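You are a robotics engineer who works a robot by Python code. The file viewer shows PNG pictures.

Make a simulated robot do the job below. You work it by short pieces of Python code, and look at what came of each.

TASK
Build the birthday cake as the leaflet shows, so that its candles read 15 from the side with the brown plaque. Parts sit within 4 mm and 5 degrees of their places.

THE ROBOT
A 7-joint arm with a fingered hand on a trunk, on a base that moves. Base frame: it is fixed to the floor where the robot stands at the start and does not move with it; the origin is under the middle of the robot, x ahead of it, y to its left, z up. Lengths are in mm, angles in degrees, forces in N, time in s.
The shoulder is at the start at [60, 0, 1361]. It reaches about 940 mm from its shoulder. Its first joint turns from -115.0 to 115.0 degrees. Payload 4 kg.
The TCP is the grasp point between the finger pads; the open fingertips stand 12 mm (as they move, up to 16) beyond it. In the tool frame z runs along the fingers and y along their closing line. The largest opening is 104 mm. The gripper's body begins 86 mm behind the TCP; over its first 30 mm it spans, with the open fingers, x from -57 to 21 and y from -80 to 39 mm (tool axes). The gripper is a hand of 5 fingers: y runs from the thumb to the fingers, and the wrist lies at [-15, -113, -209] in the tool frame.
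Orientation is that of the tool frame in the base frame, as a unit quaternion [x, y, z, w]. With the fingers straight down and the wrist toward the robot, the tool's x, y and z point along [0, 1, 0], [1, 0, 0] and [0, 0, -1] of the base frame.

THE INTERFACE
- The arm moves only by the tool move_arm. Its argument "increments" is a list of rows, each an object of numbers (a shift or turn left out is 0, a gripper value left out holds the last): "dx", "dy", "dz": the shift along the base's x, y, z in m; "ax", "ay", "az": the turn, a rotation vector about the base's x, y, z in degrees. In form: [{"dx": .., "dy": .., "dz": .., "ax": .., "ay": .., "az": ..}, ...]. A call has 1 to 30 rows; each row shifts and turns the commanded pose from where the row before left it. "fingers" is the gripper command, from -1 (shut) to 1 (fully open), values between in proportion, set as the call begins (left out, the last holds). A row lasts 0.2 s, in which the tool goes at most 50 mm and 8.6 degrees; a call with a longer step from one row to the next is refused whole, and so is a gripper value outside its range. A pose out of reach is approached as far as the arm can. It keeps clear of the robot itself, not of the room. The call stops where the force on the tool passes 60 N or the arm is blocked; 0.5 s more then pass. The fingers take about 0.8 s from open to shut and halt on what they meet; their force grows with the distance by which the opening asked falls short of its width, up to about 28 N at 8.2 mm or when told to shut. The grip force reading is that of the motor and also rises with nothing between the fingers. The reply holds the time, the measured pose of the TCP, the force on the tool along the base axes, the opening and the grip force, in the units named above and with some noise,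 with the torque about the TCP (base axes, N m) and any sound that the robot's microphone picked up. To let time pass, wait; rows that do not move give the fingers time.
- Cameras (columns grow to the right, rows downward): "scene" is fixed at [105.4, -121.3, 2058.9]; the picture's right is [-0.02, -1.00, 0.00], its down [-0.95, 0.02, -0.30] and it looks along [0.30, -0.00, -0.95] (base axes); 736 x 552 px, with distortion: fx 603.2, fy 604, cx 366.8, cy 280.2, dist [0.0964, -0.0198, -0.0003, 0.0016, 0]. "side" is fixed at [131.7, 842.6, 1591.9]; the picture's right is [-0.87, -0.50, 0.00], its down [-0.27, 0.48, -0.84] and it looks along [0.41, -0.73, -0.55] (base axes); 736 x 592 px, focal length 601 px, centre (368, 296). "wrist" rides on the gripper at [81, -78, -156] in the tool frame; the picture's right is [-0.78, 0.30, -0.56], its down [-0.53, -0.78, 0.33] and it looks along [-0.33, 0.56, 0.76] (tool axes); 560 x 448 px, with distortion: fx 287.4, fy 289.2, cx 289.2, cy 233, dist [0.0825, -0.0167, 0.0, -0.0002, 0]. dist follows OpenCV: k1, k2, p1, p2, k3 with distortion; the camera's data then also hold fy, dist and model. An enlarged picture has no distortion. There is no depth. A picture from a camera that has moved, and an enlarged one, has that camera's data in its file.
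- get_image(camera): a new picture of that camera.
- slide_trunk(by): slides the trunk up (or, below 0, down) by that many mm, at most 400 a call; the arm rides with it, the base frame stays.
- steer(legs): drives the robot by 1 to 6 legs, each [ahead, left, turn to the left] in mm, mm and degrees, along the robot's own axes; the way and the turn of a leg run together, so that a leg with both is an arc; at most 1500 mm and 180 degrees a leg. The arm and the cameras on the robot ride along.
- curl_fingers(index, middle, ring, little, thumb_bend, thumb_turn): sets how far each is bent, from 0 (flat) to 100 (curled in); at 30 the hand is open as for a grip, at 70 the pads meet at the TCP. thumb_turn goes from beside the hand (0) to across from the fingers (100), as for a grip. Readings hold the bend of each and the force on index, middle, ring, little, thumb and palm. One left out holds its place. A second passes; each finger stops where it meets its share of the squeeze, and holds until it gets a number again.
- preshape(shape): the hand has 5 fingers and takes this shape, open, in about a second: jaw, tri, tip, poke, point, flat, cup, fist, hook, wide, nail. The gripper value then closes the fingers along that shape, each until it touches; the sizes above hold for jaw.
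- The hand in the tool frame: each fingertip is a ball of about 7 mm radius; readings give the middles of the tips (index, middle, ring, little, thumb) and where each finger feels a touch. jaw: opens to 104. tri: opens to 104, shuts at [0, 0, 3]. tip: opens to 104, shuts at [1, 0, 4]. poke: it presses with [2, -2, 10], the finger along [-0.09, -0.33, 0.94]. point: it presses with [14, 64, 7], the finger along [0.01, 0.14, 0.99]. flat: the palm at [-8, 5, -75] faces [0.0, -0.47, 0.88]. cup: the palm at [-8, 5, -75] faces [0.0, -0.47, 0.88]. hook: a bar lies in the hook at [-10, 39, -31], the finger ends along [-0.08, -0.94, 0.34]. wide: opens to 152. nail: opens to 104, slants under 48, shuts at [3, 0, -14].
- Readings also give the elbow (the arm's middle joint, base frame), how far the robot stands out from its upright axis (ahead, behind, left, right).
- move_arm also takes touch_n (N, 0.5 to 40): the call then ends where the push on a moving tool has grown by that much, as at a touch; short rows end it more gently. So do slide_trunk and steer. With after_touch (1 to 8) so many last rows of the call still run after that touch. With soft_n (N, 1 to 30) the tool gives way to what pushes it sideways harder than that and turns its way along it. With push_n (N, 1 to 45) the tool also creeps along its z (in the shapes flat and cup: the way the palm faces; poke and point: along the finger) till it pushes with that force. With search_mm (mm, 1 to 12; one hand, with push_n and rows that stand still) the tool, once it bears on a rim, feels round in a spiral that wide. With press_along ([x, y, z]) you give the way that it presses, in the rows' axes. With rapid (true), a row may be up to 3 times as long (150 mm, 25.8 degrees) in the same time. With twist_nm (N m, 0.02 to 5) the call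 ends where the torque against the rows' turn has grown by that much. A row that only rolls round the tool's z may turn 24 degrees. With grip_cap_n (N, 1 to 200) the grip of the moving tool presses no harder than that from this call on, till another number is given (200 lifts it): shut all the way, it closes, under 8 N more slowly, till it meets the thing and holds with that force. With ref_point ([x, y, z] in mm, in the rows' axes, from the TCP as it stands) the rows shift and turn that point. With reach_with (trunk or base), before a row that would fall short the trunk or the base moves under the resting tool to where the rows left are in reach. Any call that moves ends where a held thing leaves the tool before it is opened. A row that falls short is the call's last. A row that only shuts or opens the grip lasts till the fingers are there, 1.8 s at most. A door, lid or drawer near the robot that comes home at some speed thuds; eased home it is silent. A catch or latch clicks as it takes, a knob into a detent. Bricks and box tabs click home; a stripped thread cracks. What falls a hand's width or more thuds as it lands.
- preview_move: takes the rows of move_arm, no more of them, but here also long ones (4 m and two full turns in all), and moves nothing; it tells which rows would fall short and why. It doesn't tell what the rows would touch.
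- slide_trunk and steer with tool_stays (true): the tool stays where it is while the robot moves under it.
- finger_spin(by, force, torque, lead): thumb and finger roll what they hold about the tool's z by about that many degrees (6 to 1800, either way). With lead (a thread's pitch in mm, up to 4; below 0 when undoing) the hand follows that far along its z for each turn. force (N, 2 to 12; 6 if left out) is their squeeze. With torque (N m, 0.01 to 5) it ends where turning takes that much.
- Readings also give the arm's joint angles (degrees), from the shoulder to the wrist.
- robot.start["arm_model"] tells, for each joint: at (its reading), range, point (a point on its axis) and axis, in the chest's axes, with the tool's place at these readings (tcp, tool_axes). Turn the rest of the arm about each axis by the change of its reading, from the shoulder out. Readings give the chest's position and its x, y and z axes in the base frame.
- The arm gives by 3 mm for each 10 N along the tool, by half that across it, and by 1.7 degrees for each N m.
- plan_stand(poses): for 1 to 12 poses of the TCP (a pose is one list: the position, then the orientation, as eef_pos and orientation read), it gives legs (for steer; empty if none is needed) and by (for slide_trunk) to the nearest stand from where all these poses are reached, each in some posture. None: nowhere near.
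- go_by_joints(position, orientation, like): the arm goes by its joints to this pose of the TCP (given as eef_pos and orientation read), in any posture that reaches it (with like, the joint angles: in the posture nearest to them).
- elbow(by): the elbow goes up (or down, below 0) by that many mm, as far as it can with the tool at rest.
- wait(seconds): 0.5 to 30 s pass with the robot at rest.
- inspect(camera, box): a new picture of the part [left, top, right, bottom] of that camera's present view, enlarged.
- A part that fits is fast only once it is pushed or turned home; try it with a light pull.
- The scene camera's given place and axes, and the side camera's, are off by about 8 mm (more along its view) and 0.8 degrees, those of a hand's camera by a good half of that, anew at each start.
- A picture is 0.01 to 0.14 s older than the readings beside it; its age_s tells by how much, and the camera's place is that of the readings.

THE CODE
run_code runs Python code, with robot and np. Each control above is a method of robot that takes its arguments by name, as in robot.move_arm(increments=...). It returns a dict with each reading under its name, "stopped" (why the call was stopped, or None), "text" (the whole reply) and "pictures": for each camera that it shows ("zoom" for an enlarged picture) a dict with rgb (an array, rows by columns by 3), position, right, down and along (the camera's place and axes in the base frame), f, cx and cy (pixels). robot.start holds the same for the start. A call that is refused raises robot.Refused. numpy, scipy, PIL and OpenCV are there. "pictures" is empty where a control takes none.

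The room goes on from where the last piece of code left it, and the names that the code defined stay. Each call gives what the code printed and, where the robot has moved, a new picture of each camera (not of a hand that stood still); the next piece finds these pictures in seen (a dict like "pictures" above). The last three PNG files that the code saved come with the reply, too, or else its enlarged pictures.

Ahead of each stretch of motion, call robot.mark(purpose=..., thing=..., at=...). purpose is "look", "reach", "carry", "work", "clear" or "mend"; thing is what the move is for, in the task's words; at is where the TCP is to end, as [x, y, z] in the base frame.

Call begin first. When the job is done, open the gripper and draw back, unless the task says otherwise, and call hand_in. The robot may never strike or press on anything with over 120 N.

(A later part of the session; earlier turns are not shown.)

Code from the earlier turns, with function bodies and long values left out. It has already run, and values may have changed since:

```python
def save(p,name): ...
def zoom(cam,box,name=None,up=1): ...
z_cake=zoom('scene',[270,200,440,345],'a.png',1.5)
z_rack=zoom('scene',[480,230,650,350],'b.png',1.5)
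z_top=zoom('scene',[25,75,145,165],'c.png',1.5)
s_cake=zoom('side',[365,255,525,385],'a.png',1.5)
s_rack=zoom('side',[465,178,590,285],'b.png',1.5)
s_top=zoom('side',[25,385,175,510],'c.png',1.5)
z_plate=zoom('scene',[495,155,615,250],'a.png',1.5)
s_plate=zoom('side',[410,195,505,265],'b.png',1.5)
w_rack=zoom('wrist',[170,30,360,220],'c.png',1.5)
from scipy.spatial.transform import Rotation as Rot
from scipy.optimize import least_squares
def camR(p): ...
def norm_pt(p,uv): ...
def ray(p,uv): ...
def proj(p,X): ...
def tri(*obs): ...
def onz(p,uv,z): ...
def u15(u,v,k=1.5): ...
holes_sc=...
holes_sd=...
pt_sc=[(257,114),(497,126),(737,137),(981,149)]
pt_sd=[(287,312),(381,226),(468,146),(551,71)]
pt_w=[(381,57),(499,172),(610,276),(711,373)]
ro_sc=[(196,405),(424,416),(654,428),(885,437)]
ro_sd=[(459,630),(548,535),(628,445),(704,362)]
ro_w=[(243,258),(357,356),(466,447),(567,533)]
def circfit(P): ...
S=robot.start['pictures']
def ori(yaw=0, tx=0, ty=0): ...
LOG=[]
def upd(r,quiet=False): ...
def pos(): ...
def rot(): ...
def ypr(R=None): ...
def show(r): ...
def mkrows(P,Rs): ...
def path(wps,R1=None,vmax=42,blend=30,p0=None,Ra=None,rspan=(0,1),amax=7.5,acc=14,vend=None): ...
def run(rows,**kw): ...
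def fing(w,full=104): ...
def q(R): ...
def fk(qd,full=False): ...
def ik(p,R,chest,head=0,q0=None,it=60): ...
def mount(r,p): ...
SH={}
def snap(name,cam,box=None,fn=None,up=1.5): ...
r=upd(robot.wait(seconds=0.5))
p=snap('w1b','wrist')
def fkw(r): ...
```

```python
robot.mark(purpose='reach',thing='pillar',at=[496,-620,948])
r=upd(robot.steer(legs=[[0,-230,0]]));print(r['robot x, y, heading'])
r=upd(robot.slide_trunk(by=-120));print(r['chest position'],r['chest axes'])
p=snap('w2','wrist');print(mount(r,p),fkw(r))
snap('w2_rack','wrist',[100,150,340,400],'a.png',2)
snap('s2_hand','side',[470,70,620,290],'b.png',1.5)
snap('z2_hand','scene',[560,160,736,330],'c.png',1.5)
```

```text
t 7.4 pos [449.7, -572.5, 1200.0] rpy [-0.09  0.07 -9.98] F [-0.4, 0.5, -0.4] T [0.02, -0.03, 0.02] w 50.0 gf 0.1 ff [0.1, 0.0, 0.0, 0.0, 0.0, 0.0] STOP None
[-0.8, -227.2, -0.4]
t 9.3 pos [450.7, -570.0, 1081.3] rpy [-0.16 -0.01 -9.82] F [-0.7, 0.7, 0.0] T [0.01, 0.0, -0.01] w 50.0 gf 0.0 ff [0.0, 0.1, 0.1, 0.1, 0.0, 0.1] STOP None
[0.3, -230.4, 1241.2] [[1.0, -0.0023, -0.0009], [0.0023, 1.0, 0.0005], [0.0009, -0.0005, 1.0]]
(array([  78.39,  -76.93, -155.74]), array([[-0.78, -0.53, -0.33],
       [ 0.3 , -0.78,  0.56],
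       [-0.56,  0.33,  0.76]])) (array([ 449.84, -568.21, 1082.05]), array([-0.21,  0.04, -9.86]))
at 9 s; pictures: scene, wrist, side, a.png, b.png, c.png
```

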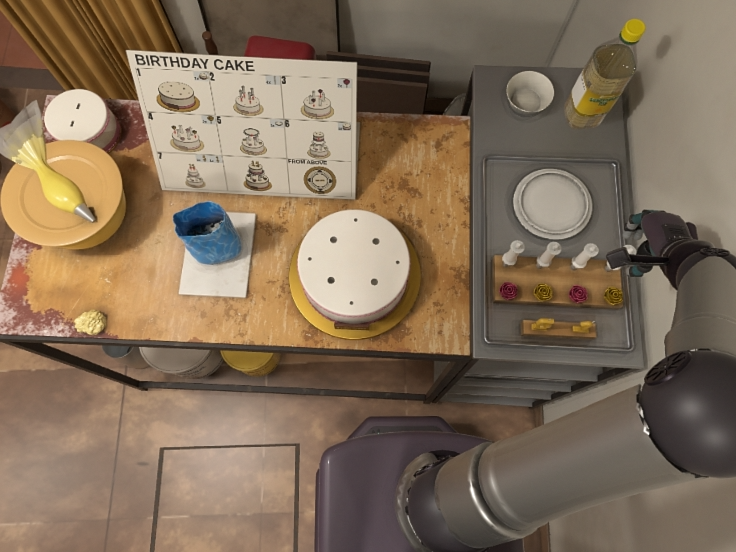

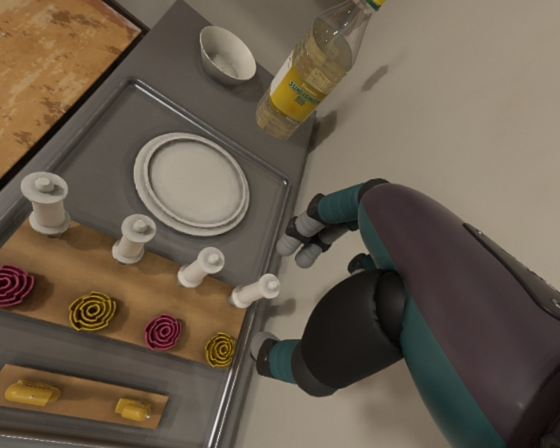

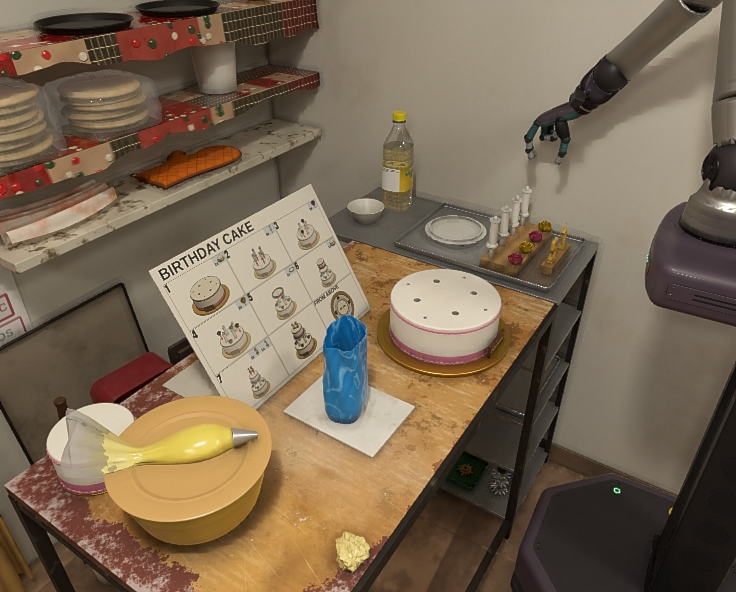

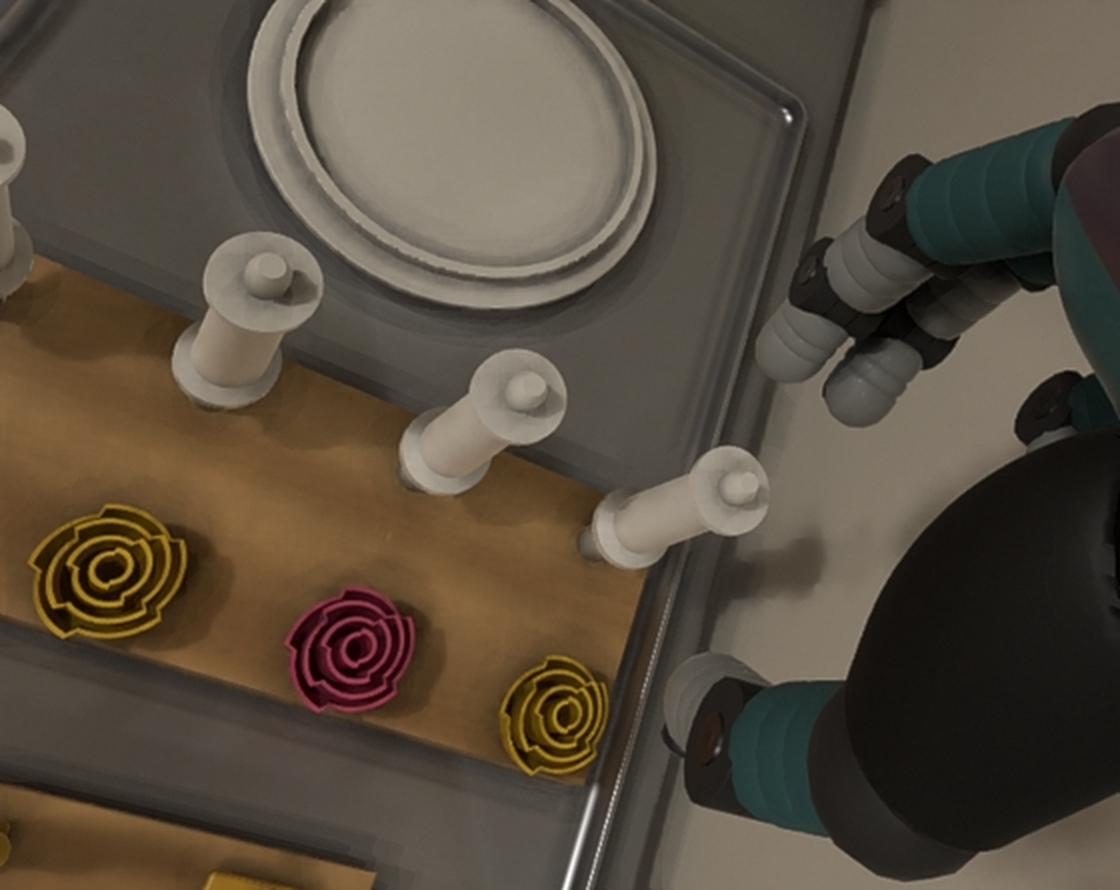

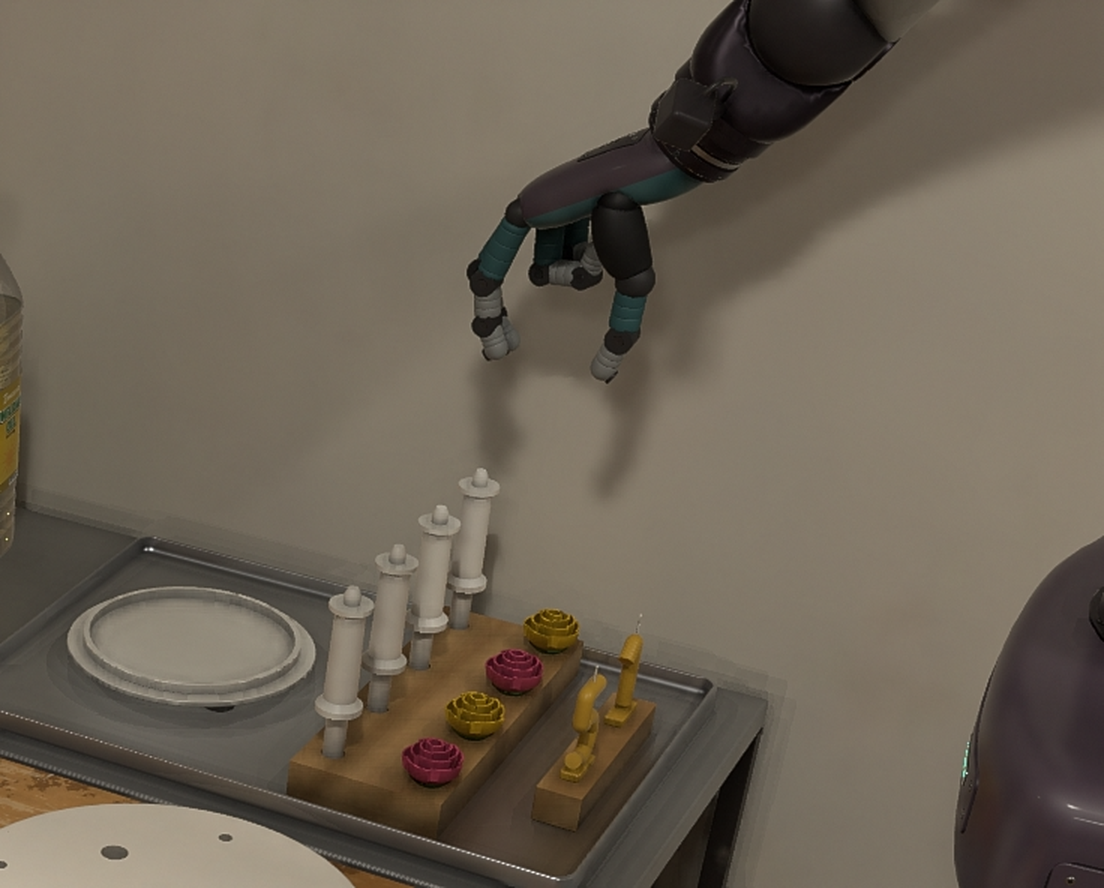

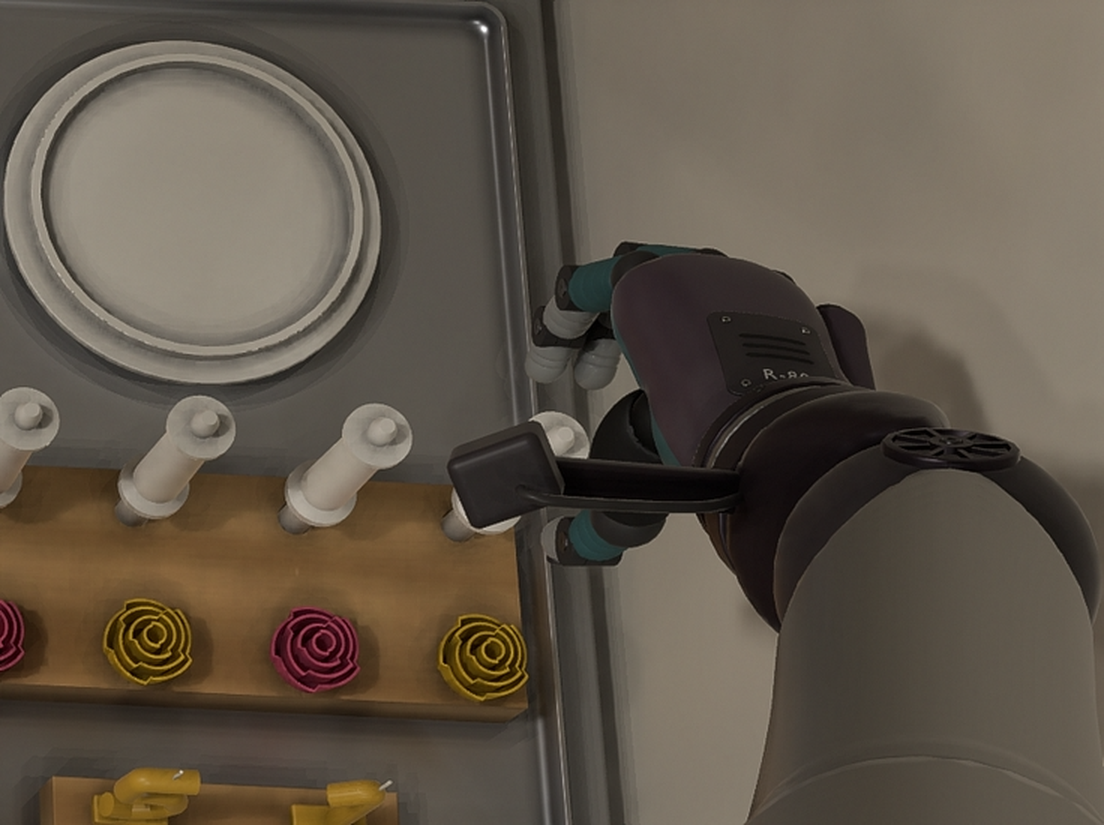

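```python
snap('w2_L','wrist',[0,160,180,340],'a.png',2)
snap('w2_R','wrist',[180,215,340,380],'b.png',2)
snap('w2_C','wrist',[0,340,190,448],'c.png',2)
snap('w2_plate','wrist',[125,120,260,245])
snap('w2_tab','wrist',[0,0,200,190])
_=snap('s2_tips','side',[505,115,600,200])
_=snap('z2_tips','scene',[610,195,720,290])
```

```text
at 9 s; pictures: a.png, b.png, c.png
```

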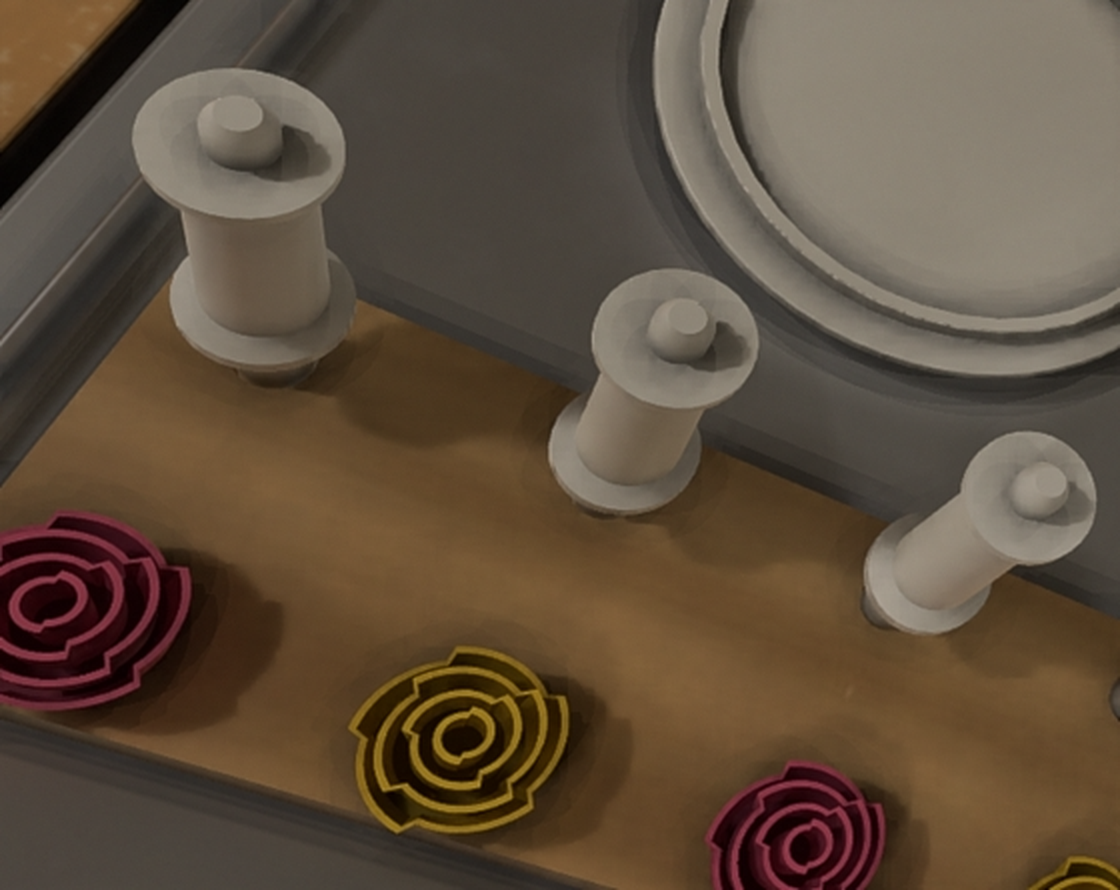

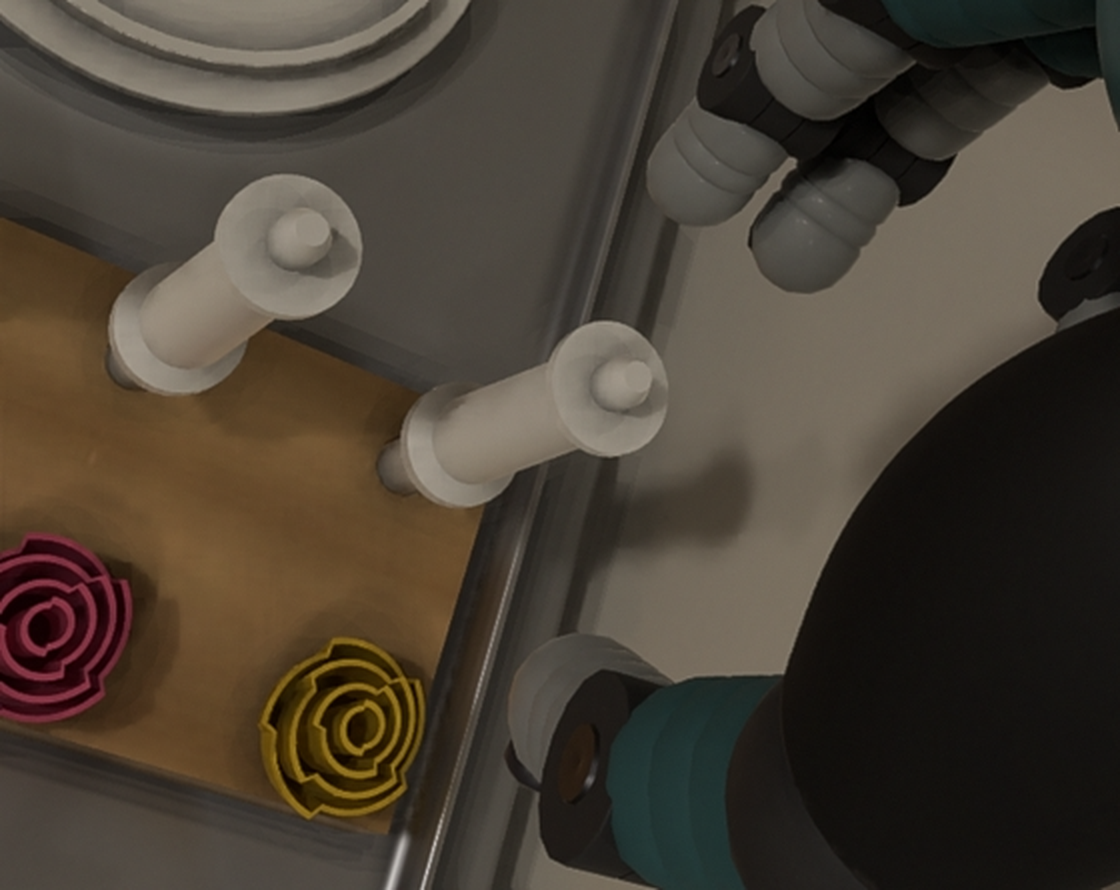

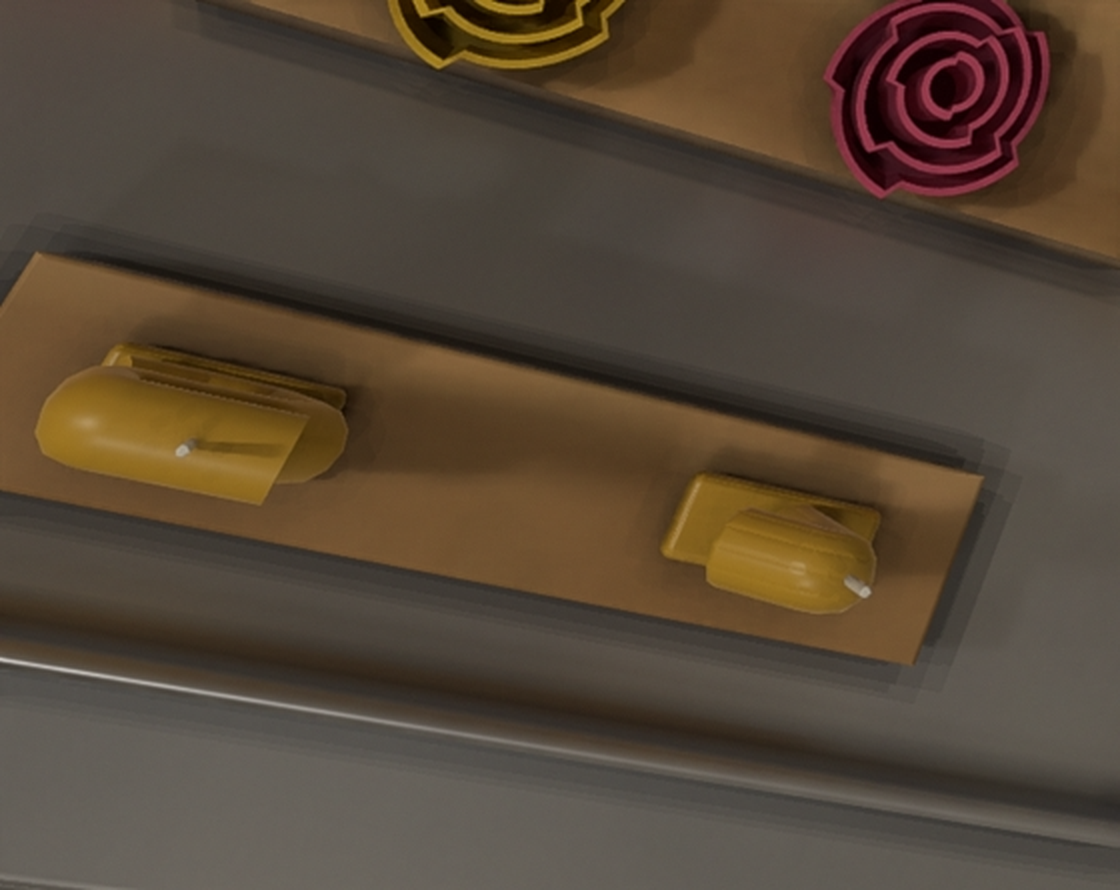

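```python
OBS=[]  # (shot, point, uv, sigma px)
def add(shot,k,d,sig=1.2):
    for n,uv in d.items(): OBS.append((shot,n,np.array(u15(*uv,k)),sig))
add('z_cake',1.5,holes_sc,.6);add('s_cake',1.5,holes_sd,.6)
for sh,pp,rr in (('z_rack',pt_sc,ro_sc),('s_rack',pt_sd,ro_sd),('w_rack',pt_w,ro_w)):
    add(sh,1.5,{f'pt{i+1}':x for i,x in enumerate(pp)},1.2);add(sh,1.5,{f'ro{i+1}':x for i,x in enumerate(rr)},1.2)
add('z_rack',1.5,dict(w5=(462,605),w1=(746,618),kFL=(99,181),kNL=(102,479),kNR=(932,516),cFL=(287,612),cNL=(288,702),cNR=(759,723),pf1=(248.5,124),pf2=(488,136),pf3=(727.5,147),pf4=(968,157.5)),1.)
add('s_rack',1.5,dict(w5=(788,473),w1=(879,367),kFL=(160,668),kNL=(470,758),kNR=(762,421),cFL=(666,721),cNL=(757,747),cNR=(911,549),pf1=(285,345),pf2=(378,258),pf3=(465.5,177),pf4=(548,101)),1.)
add('w_rack',1.5,dict(w1=(479,504),kFL=(264,183),cFL=(223,406),cFR=(457,592),cNR=(436,628)),1.2)
add('w1_rack',2,dict(pt1=(463,92),pt2=(696,188),ro1=(252,373),w1=(745,819),w5=(467,751),kFL=(244,62),kNL=(113,414),cFL=(254,628),cNL=(216,752),cNR=(672,851),cFR=(694,741),pf1=(448,96.5),pf2=(678,190.5)),.8)
add('w1_cake',2,dict(F=(100.5,164),FR=(194,420),R=(307.5,680)),.5)
add('w2_L',2,dict(pt1=(238,113),pt2=(686,316),pt3=(1047,484),pf1=(239,143),pf2=(675.5,338),pf3=(1028.5,497.5),ro1=(49,601),ro2=(464,735),ro3=(806,846)),.8)
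add('w2_R',2,dict(pt3=(310,233),pt4=(633,379),pf3=(289,246.5),pf4=(609.5,388.5),ro3=(47,627),ro4=(362,726),kNR=(389,834)),.8)
add('w2_C',2,dict(w5=(182,451),w1=(865,593),cFL=(38,253),cFR=(984,477),cNR=(913,664)),.8)
add('w2_R',2,{'tip0':(699,174),'tip1':(804,238)},2)
add('s1_hand',1.5,{'tip0':(291,732),'tip4':(538,775)},1.5)
add('s2_hand',1.5,{'tip0':(496,346),'tip4':(603,367)},1.5)
add('z2_hand',1.5,{'tip0':(547,363),'tip1':(595,370)},1.5)
# stops: group shots by the time of their reading
def stop_of(sh): return SH[sh]['state']['time']
WP={}
def wposes():
    for n,p in SH.items():
        if p['cam']=='wrist': WP.setdefault(p['state']['time'],(np.array(p['position'],float),camR(p)))
M0t=np.array([78.5,-76.5,-156.]);M0R=mount(robot.start,S['wrist'])[1]
def rv(v): return Rot.from_rotvec(np.radians(v)).as_matrix()
CAL={}
def ba(s_cam=(.3,.05),s_eef=(1.,.2),verbose=True):
    wposes()
    names=sorted({o[1] for o in OBS if not o[1].startswith('tip')}); stops=sorted({stop_of(o[0]) for o in OBS if SH[o[0]]['cam']=='wrist' or o[1].startswith('tip')})
    sts={stop_of(o[0]):SH[o[0]]['state'] for o in OBS}
    X0=[]
    for n in names:
        if n in CAL.get('pts',{}): X0.append(CAL['pts'][n])
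        else: X0.append(tri(*[(SH[o[0]],o[2]) for o in OBS if o[1]==n])[0])
    ni={n:i for i,n in enumerate(names)};si={s:i for i,s in enumerate(stops)}
    NP=[norm_pt(SH[o[0]],o[2])[:2] for o in OBS];CR={n:camR(p) for n,p in SH.items()}
    def unpack(x): return x[:24].reshape(4,6),x[24:24+6*len(stops)].reshape(-1,6),x[24+6*len(stops):].reshape(-1,3)
    def res(x,split=False):
        c,j,X=unpack(x);out=[];pri=[]
        # c0 scene, c1 side, c2 error of the wrist camera's given pose (camera axes), c3 true mount against M0
        cp={};hp={}
        for s in stops:
            t,R=WP[s];t=t+R@c[2,:3]+j[si[s],:3];R=rv(j[si[s],3:])@R@rv(c[2,3:]);cp[s]=(t,R)
            Rh=R@(M0R@rv(c[3,3:])).T;th=t-Rh@(M0t+c[3,:3]);hp[s]=(th,Rh)
            pri+=list(j[si[s],:3]/s_cam[0])+list(j[si[s],3:]/s_cam[1])
            pri+=list((th-sts[s]['eef_pos'])/s_eef[0])+list(Rot.from_matrix(Rh@Rot.from_quat(sts[s]['orientation']).as_matrix().T).as_rotvec(degrees=True)/s_eef[1])
        fx={'scene':(S['scene']['position']+c[0,:3],rv(c[0,3:])@camR(S['scene'])),'side':(S['side']['position']+c[1,:3],rv(c[1,3:])@camR(S['side']))}
        for (sh,n,uv,sg),q_ in zip(OBS,NP):
            p=SH[sh];t,R=cp[stop_of(sh)] if p['cam']=='wrist' else fx[p['cam']]
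            if n.startswith('tip'):
                th,Rh=hp[stop_of(sh)];P=th+Rh@np.array(p['state']['fingertips'][int(n[3])])
            else: P=X[ni[n]]
            v=R.T@(P-t);out+=list((v[:2]/v[2]-q_)*p['f']/sg)
        pri+=list(c[0,:3]/8)+list(c[0,3:]/.6)+list(c[1,:3]/8)+list(c[1,3:]/.6)+list(c[2,:3]/4)+list(c[2,3:]/.4)+list(c[3,:3]/5)+list(c[3,3:]/.6)
        for g in (['FL','FR','NL','NR','F','L','R','N'],['pf1','pf2','pf3','pf4'],['ro1','ro2','ro3','ro4'],['kFL','kNL','kNR'],['cFL','cNL','cNR','cFR']):
            z=np.array([X[ni[n],2] for n in g]);pri+=list((z-z.mean())/.15)
        return (np.array(out),np.array(pri),hp,cp,fx) if split else np.r_[out,pri]
    x0=np.r_[np.zeros(24+6*len(stops)),np.ravel(X0)]
    s=least_squares(res,x0,loss='soft_l1',f_scale=2,max_nfev=30,x_scale='jac')
    c,j,X=unpack(s.x);out,pri,hp,cp,fx=res(s.x,True)
    CAL.update(c=c,pts={n:X[ni[n]] for n in names},hp=hp,cp=cp,fx=fx)
    print('cost',round(s.cost,1),'img rms',np.sqrt((out**2).mean()).round(2),'prior ss',(pri**2).sum().round(1))
    if verbose:
        print(c)
        for s_ in stops: print(s_,'jit',j[si[s_]],'hand-eef',hp[s_][0]-sts[s_]['eef_pos'],Rot.from_matrix(hp[s_][1]@Rot.from_quat(sts[s_]['orientation']).as_matrix().T).as_rotvec(degrees=True))
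        e=np.linalg.norm(out.reshape(-1,2),axis=1)
        print([(OBS[i][0],OBS[i][1],e[i].round(1)) for i in np.argsort(-e)[:8]])
import time;t0=time.time()
ba(s_cam=(3,.5),s_eef=(.3,.05));ba(s_cam=(.3,.05),s_eef=(1.5,.3));print(time.time()-t0)
for n,X in CAL['pts'].items(): print(n,X)
```

```text
cost 39.0 img rms 0.57 prior ss 9.7
[[ -3.1    2.08 -11.76  -0.18   0.07   0.29]
 [ -5.2   -0.47   4.15   0.11  -0.2    0.13]
 [  0.28  -2.65   3.77  -0.08  -0.1    0.05]
 [ -0.06   5.14   2.16  -0.15  -0.12   0.13]]
0.0 jit [ 1.75  0.46  0.07  0.04  0.05 -0.1 ] hand-eef [-0.1  -0.05 -0.02] [ 0.    0.01 -0.01]
4.7 jit [-0.75 -0.44 -0.92  0.15 -0.01  0.02] hand-eef [ 0.14 -0.04  0.06] [-0.01 -0.   -0.03]
9.3 jit [ 1.21 -0.11 -0.06 -0.06  0.09  0.01] hand-eef [-0.05  0.09 -0.01] [ 0.01 -0.    0.05]
[('w1_rack', 'pt1', np.float64(2.0)), ('w_rack', 'ro3', np.float64(2.0)), ('w_rack', 'ro4', np.float64(2.0)), ('w_rack', 'ro2', np.float64(1.9)), ('s_rack', 'ro2', np.float64(1.9)), ('w1_rack', 'pt2', np.float64(1.7)), ('z_rack', 'pt3', np.float64(1.5)), ('w2_L', 'pt2', np.float64(1.4))]
cost 41.3 img rms 0.57 prior ss 15.0
[[-3.53  1.33 -9.55 -0.04  0.02  0.14]
 [-1.95  3.2   6.8   0.17 -0.2  -0.03]
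 [ 1.   -3.13  4.25 -0.11 -0.26  0.24]
 [-0.41  5.15  1.78 -0.13 -0.22  0.28]]
0.0 jit [ 0.09  0.1   0.09  0.02 -0.03  0.01] hand-eef [-0.79 -0.34 -0.21] [ 0.04 -0.01  0.06]
4.7 jit [-0.21  0.15 -0.17  0.04  0.04 -0.03] hand-eef [1.07 0.1  0.6 ] [-0.05  0.1  -0.13]
9.3 jit [ 0.12 -0.26  0.07 -0.06  0.    0.02] hand-eef [-0.28 -0.16 -0.13] [ 0.08 -0.04  0.02]
[('w_rack', 'ro4', np.float64(2.0)), ('w_rack', 'ro3', np.float64(1.9)), ('w_rack', 'ro2', np.float64(1.9)), ('s_rack', 'ro2', np.float64(1.8)), ('w1_rack', 'pt1', np.float64(1.7)), ('s_rack', 'pt3', np.float64(1.6)), ('w1_rack', 'pt2', np.float64(1.6)), ('z_rack', 'pt3', np.float64(1.6))]
14.522560834884644
F [ 579.77 -104.94  935.56]
FL [538.19 -60.71 935.55]
FR [ 533.57 -144.52  935.53]
L [498.58 -14.5  935.55]
N [408.17 -95.52 935.52]
NL [454.36 -56.13 935.53]
NR [ 449.72 -139.81  935.52]
R [ 489.28 -186.16  935.51]
cFL [ 387.69 -437.68  866.63]
cFR [ 379.24 -577.24  866.66]
cNL [ 360.12 -435.59  866.66]
cNR [ 351.74 -575.28  866.69]
kFL [ 524.79 -391.33  869.01]
kNL [ 429.11 -384.92  869.05]
kNR [ 414.11 -634.75  869.  ]
pf1 [ 505.25 -412.18  969.3 ]
pf2 [ 501.01 -480.02  969.3 ]
pf3 [ 496.55 -547.74  969.28]
pf4 [ 492.48 -615.81  969.28]
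pt1 [ 505.38 -412.32  978.9 ]
pt2 [ 501.05 -479.91  979.02]
pt3 [ 496.49 -547.81  979.04]
pt4 [ 492.16 -615.31  979.2 ]
ro1 [ 443.71 -408.82  895.38]
ro2 [ 439.47 -476.43  895.39]
ro3 [ 435.19 -544.17  895.41]
ro4 [ 431.31 -612.14  895.39]
w1 [ 366.81 -548.22  937.14]
w5 [ 371.84 -468.34  936.99]
at 9 s; pictures: none, as the robot has not moved
```

```python
def cal(p):
    """picture with corrected camera pose"""
    p=dict(p);c=CAL['c'];R=camR(p);t=np.array(p['position'],float)
    if p.get('caled'): return p
    if p['cam']=='wrist': t=t+R@c[2,:3];R=R@rv(c[2,3:])
    else:
        i=0 if p['cam']=='scene' else 1;t=t+c[i,:3];R=rv(c[i,3:])@R
    p.update(position=t,right=R[:,0],down=R[:,1],along=R[:,2],caled=True);return p
def handpose(p=None):
    p=cal(p or snap('_w','wrist'));c=CAL['c']
    Rh=camR(p)@(M0R@rv(c[3,3:])).T;return p['position']-Rh@(M0t+c[3,:3]),Rot.from_matrix(Rh)
def hp():
    t,R=handpose();print('   hand by camera',t,ypr(R),'minus eef',t-pos());return t,R
def go(wps,R1=None,**kw):
    pk={k:kw.pop(k) for k in ('vmax','blend','rspan','amax','acc','vend') if k in kw}
    t,R=handpose()
    return run(path(wps,R1,p0=t,Ra=R,**pk),**kw)
def look(name,cam,X,half,fn=None,up=None):
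    """enlarged picture around the point X; half = half width in mm"""
    base=snap('_b',cam);pc=cal(base);uv=proj(pc,X);d=(np.array(X)-pc['position'])@pc['along'];h=half*pc['f']/d
    H,W=base['rgb'].shape[:2];hv=h*H/W
    u=np.clip(uv[0],h,W-h);v=np.clip(uv[1],hv,H-hv)
    return snap(name,cam,[int(max(0,u-h)),int(max(0,v-hv)),int(min(W,u+h)),int(min(H,v+hv))],fn,up or (2 if cam=='wrist' else 1.5))
PT=CAL['pts']
def grasp_pos(c,R,off): return np.array(c,float)-R.apply(off)
Rg=ori(-10);g=grasp_pos([492.4,-615.6,958],Rg,[-0.5,1.0,0]);print(g)
robot.mark(purpose='reach',thing='pillar',at=list(map(float,g)))
r=go([g+[0,0,70],g],Rg,blend=35,vmax=30,vend=6)
t,R=hp()
look('w3','wrist',g+[0,0,-15],55,'a.png');look('s3','side',g+[0,0,-10],110,'b.png');look('z3','scene',g,110,'c.png');print(r['fingertips'])
```

```text
[ 491.5  -614.93  958.  ]
t 11.5 pos [492.1, -615.7, 957.1] rpy [-0.09  0.07 -9.98] F [0.1, -0.1, 0.2] T [-0.03, -0.01, 0.01] w 50.0 gf 0.1 ff [0.0, 0.1, 0.0, 0.0, 0.1, 0.1] STOP None
    ["joints allow a turn about the tool's z of: [360.0, -140.0]"]
   hand by camera [ 490.72 -616.37  956.96] [-0.07  0.07 -9.93] minus eef [-1.38 -0.67 -0.14]
[[7.9, 32.0, 4.1], [-9.2, 32.2, 4.2], [-25.2, -6.7, -54.6], [-37.0, -8.2, -62.9], [0.4, -32.9, 3.5]]
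at 12 s; pictures: scene, wrist, side, a.png, b.png, c.png
```

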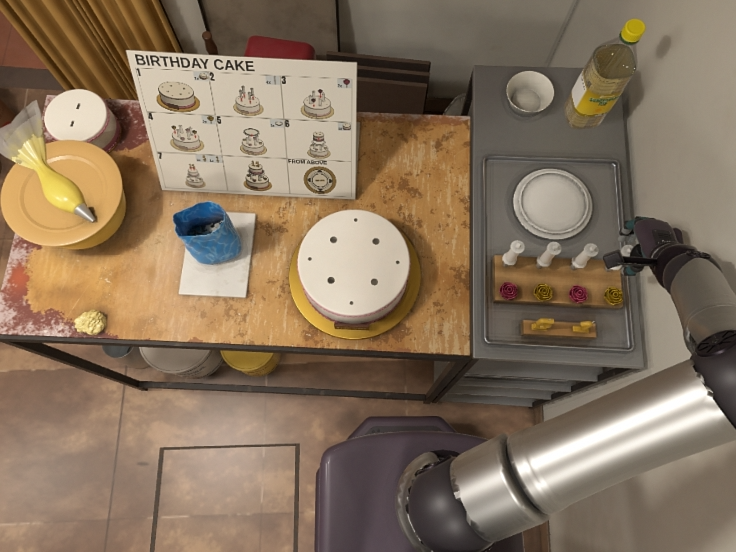

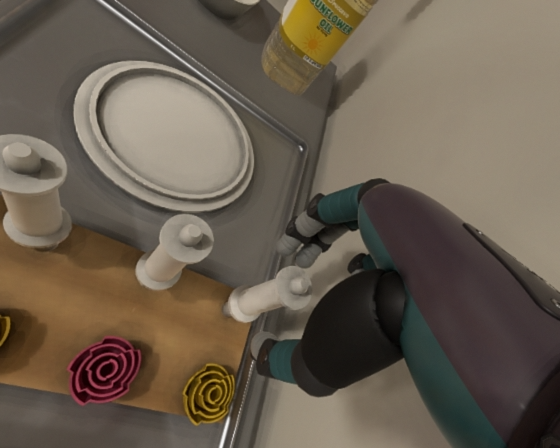

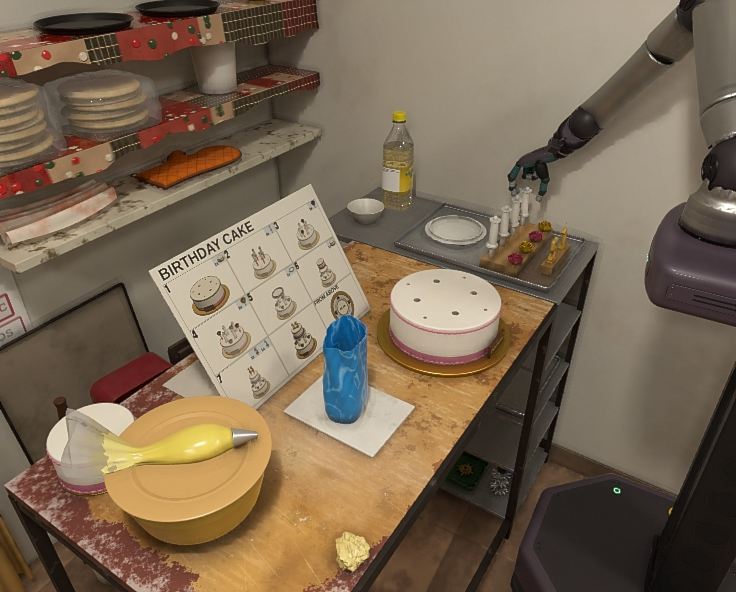

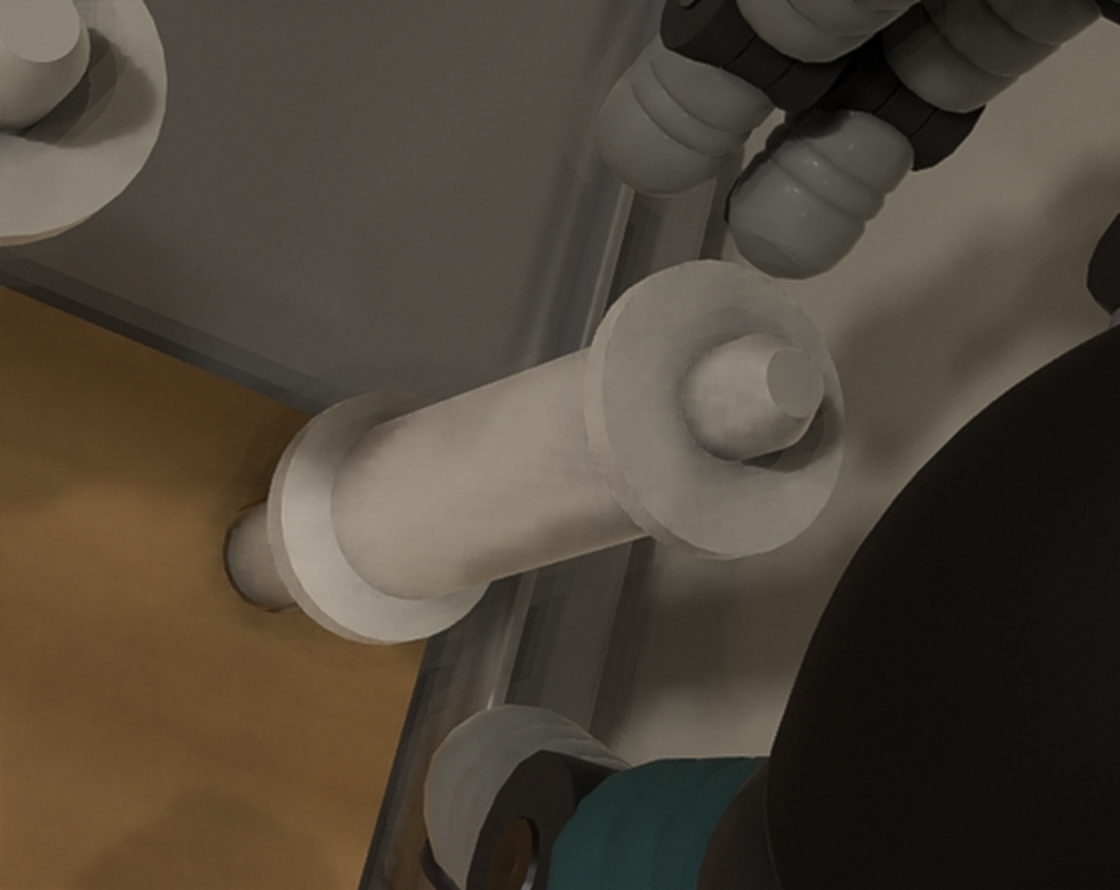

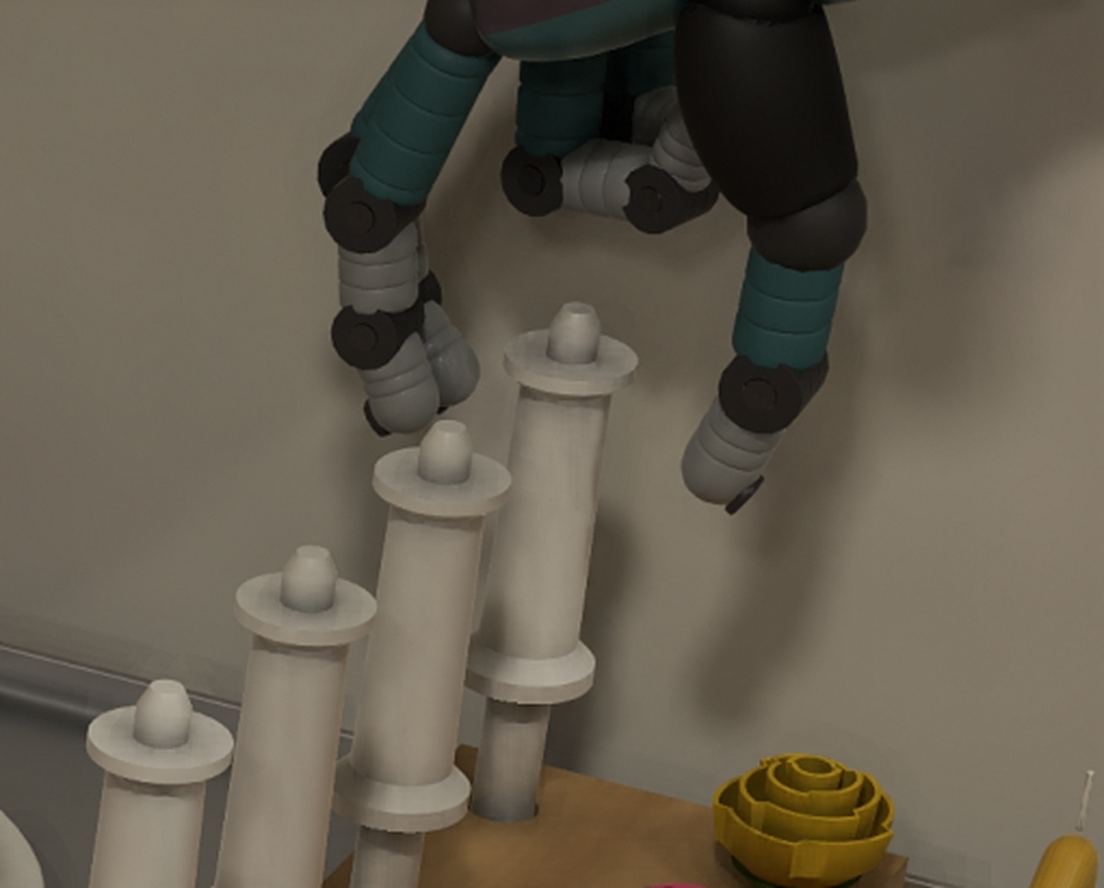

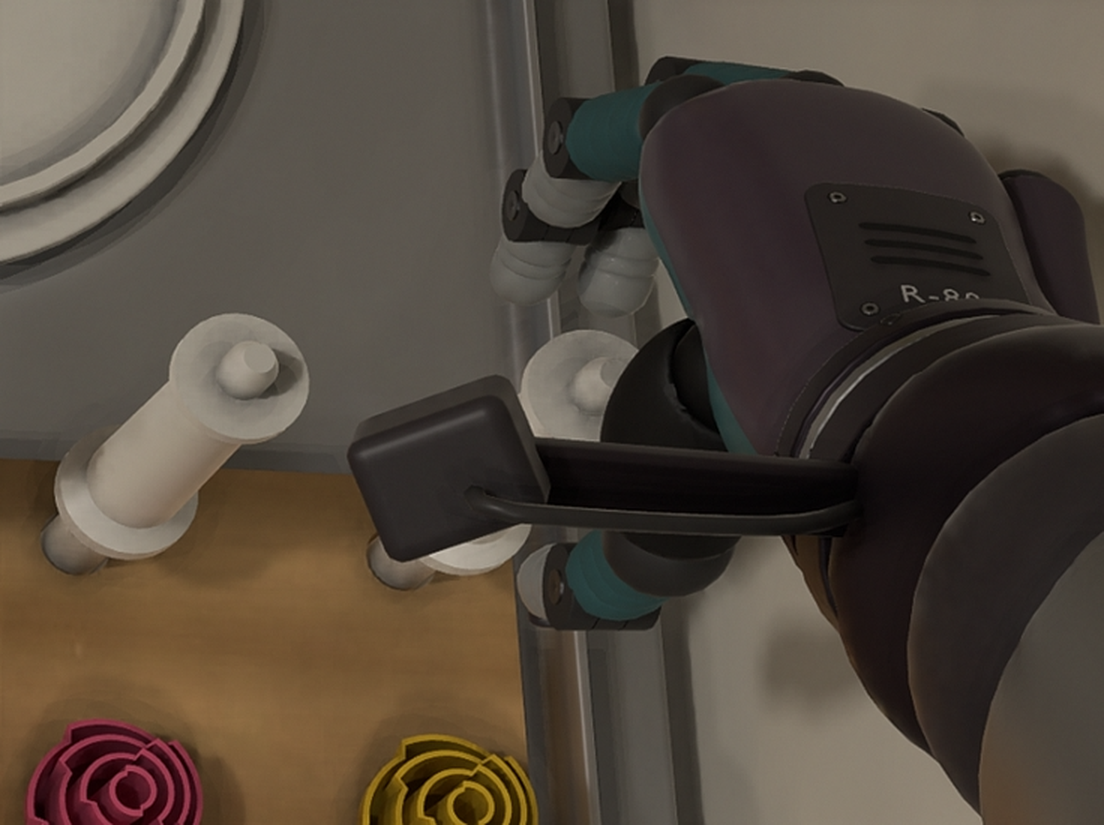

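```python
add('w3',2,dict(pt4=(794,382),pf4=(723,406),tip0=(662,131),tip1=(795,212)),1.5)
add('s3',1.5,dict(tip0=(404,400),tip4=(718,469),pf4=(571.5,355),pf3=(442.5,476),pf2=(306.5,603),pf1=(160.5,739)),1.5)
add('z3',1.5,dict(tip0=(526,269),tip1=(614,282),pf3=(239.5,377)),1.5)
snap('w3_b','wrist',[55,205,255,435],'a.png',2)
snap('w3_plate','wrist',[65,50,265,220],'b.png',2)
for n in ['pf3','pt3','ro3','ro4','kNR']: print(n,(proj(cal(SH['w3_b']),PT[n])+.5)*2-.5)
for n in ['pf4','pt4']: print(n,(proj(cal(SH['w3']),PT[n])+.5)*2-.5)
```

```text
pf3 [672.82 122.67]
pt3 [696.19  97.27]
ro3 [374.26 627.71]
ro4 [786.86 730.71]
kNR [821.08 839.75]
pf4 [726.12 393.78]
pt4 [788.01 372.65]
at 12 s; pictures: a.png, b.png
```

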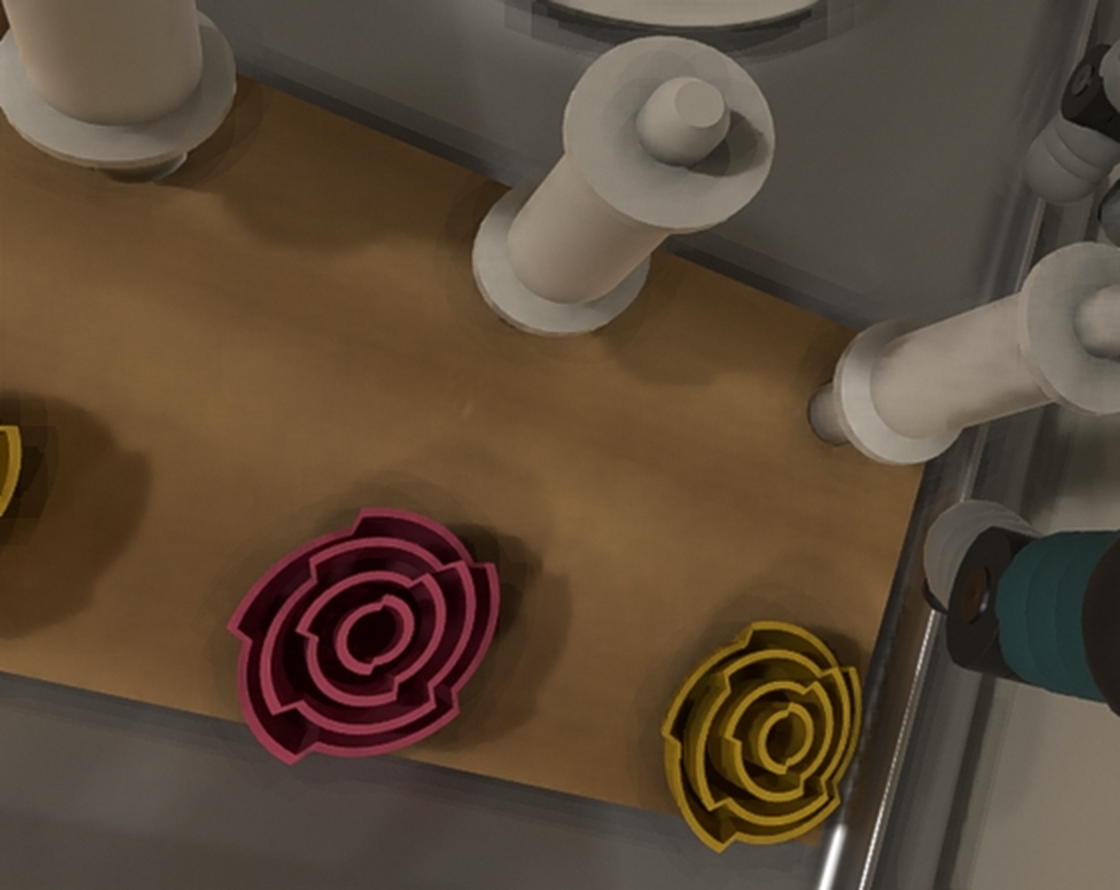

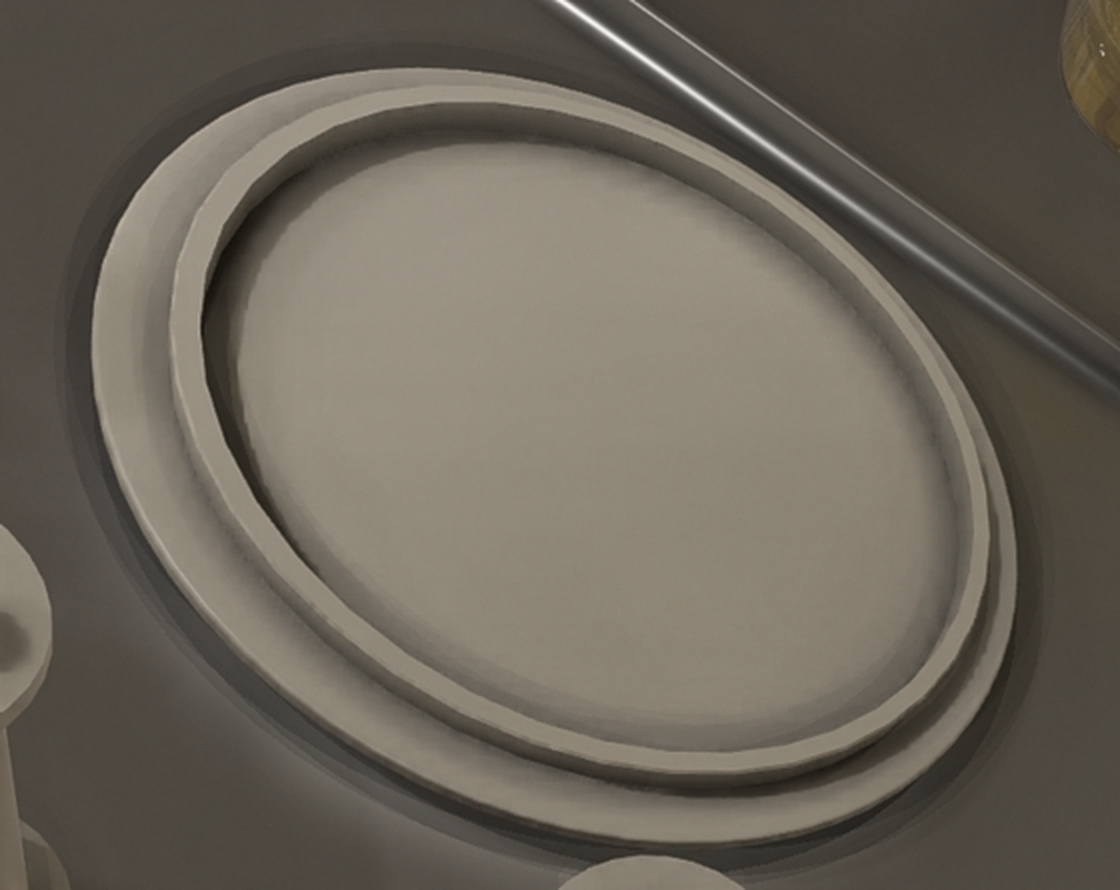

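```python
add('w3_b',2,dict(pt3=(699,103),pf3=(669,132),ro3=(375,633),ro4=(786,737)),1.)
ba(s_cam=(3,.5),s_eef=(.3,.05));ba(s_cam=(.4,.07),s_eef=(1.,.2))
PT=CAL['pts'];t,R=hp();print(R.inv().apply(PT['pf4']-t),PT['pf4'],CAL['hp'][11.5][0])
```

```text
cost 48.6 img rms 0.59 prior ss 13.5
[[ -3.27   0.23 -12.13  -0.09   0.04   0.32]
 [ -6.73  -0.49   5.43   0.18  -0.24   0.19]
 [  0.53  -2.98   4.54  -0.06  -0.15   0.07]
 [ -0.59   5.43   2.51  -0.11  -0.18   0.15]]
0.0 jit [ 1.3   0.2   0.04  0.05  0.04 -0.08] hand-eef [-0.11 -0.07 -0.04] [-0.    0.01 -0.02]
4.7 jit [-1.19 -0.57 -0.95  0.16 -0.02  0.04] hand-eef [0.18 0.   0.04] [-0.01  0.   -0.04]
9.3 jit [ 0.83 -0.15 -0.17 -0.04  0.07  0.03] hand-eef [ 0.1   0.25 -0.12] [ 0.02 -0.01  0.05]
11.5 jit [ 1.6   0.17  0.07  0.06  0.05 -0.06] hand-eef [-0.18 -0.16  0.13] [-0.01  0.    0.01]
[('w1_rack', 'pt1', np.float64(2.1)), ('z_rack', 'pt3', np.float64(2.0)), ('w_rack', 'ro3', np.float64(2.0)), ('w_rack', 'ro2', np.float64(1.9)), ('w_rack', 'ro4', np.float64(1.9)), ('w1_rack', 'pt2', np.float64(1.9)), ('s_rack', 'ro2', np.float64(1.8)), ('z_rack', 'pt4', np.float64(1.6))]
cost 49.6 img rms 0.58 prior ss 17.7
[[-1.84  0.93 -9.72 -0.02  0.08  0.12]
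 [-1.41  3.3   7.17  0.19 -0.18 -0.04]
 [ 0.83 -3.76  4.75 -0.17 -0.25  0.23]
 [-0.44  5.58  2.04 -0.19 -0.22  0.28]]
0.0 jit [ 0.06  0.11  0.12  0.03 -0.03 -0.  ] hand-eef [-0.52 -0.03 -0.17] [ 0.03 -0.01  0.05]
4.7 jit [-0.32  0.09 -0.32  0.05  0.03 -0.03] hand-eef [1.31 0.29 0.45] [-0.06  0.1  -0.13]
9.3 jit [-0.02 -0.34  0.01 -0.07  0.03  0.02] hand-eef [-0.14 -0.02 -0.19] [ 0.05 -0.01  0.03]
11.5 jit [ 0.31  0.11  0.15  0.   -0.03  0.01] hand-eef [-0.64 -0.32  0.04] [-0.   -0.03  0.06]
[('z_rack', 'pt3', np.float64(2.0)), ('w_rack', 'ro3', np.float64(2.0)), ('w_rack', 'ro4', np.float64(1.9)), ('w1_rack', 'pt1', np.float64(1.8)), ('w_rack', 'ro2', np.float64(1.8)), ('s_rack', 'ro2', np.float64(1.8)), ('w1_rack', 'pt2', np.float64(1.7)), ('w3_b', 'pf3', np.float64(1.6))]
   hand by camera [ 491.08 -616.14  956.97] [-0.09  0.06 -9.93] minus eef [-1.02 -0.44 -0.13]
[  0.49   1.47 -11.72] [ 492.62 -615.9   968.69] [ 491.46 -616.02  957.14]
at 12 s; pictures: none, as the robot has not moved
```

```python
d=R.apply([0.9,0.2,0])/1000
r=run([dict(dx=float(d[0]),dy=float(d[1])),{},{},{}],fingers=-1,grip_cap_n=16);print(r['fingertips'],r['bend'])
t,R=hp()
look('w4','wrist',t+[0,0,-15],55,'a.png');_=look('s4','side',t+[0,0,-20],110,'b.png')
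```

```text
t 14.8 pos [493.4, -616.1, 957.9] rpy [-0.24 -0.1  -9.98] F [1.7, -0.3, -0.5] T [-0.07, -0.16, -0.02] w 6.6 gf 11.2 ff [9.4, 12.5, 0.0, 0.0, 15.0, 0.1] STOP None
    ['mean force: [1.61, -0.63, -0.11]', 'touch: [[5.3, 0.9, 4.2], [-4.4, 4.3, 7.4], -, -, [-0.3, -16.7, -4.1]]', "joints allow a turn about the tool's z of: [360.0, -140.0]"]
[[8.7, 4.1, 3.5], [-7.8, 7.5, 4.0], [-25.1, -8.0, -63.4], [-36.0, -6.9, -68.7], [-0.1, -19.4, 3.2]] [70.0, 69.0, 100.0, 100.0, 62.0, 100.0]
   hand by camera [ 493.64 -614.83  956.73] [-0.12 -0.25 -9.9 ] minus eef [ 0.24  1.27 -1.17]
at 15 s; pictures: scene, wrist, side, a.png, b.png
```

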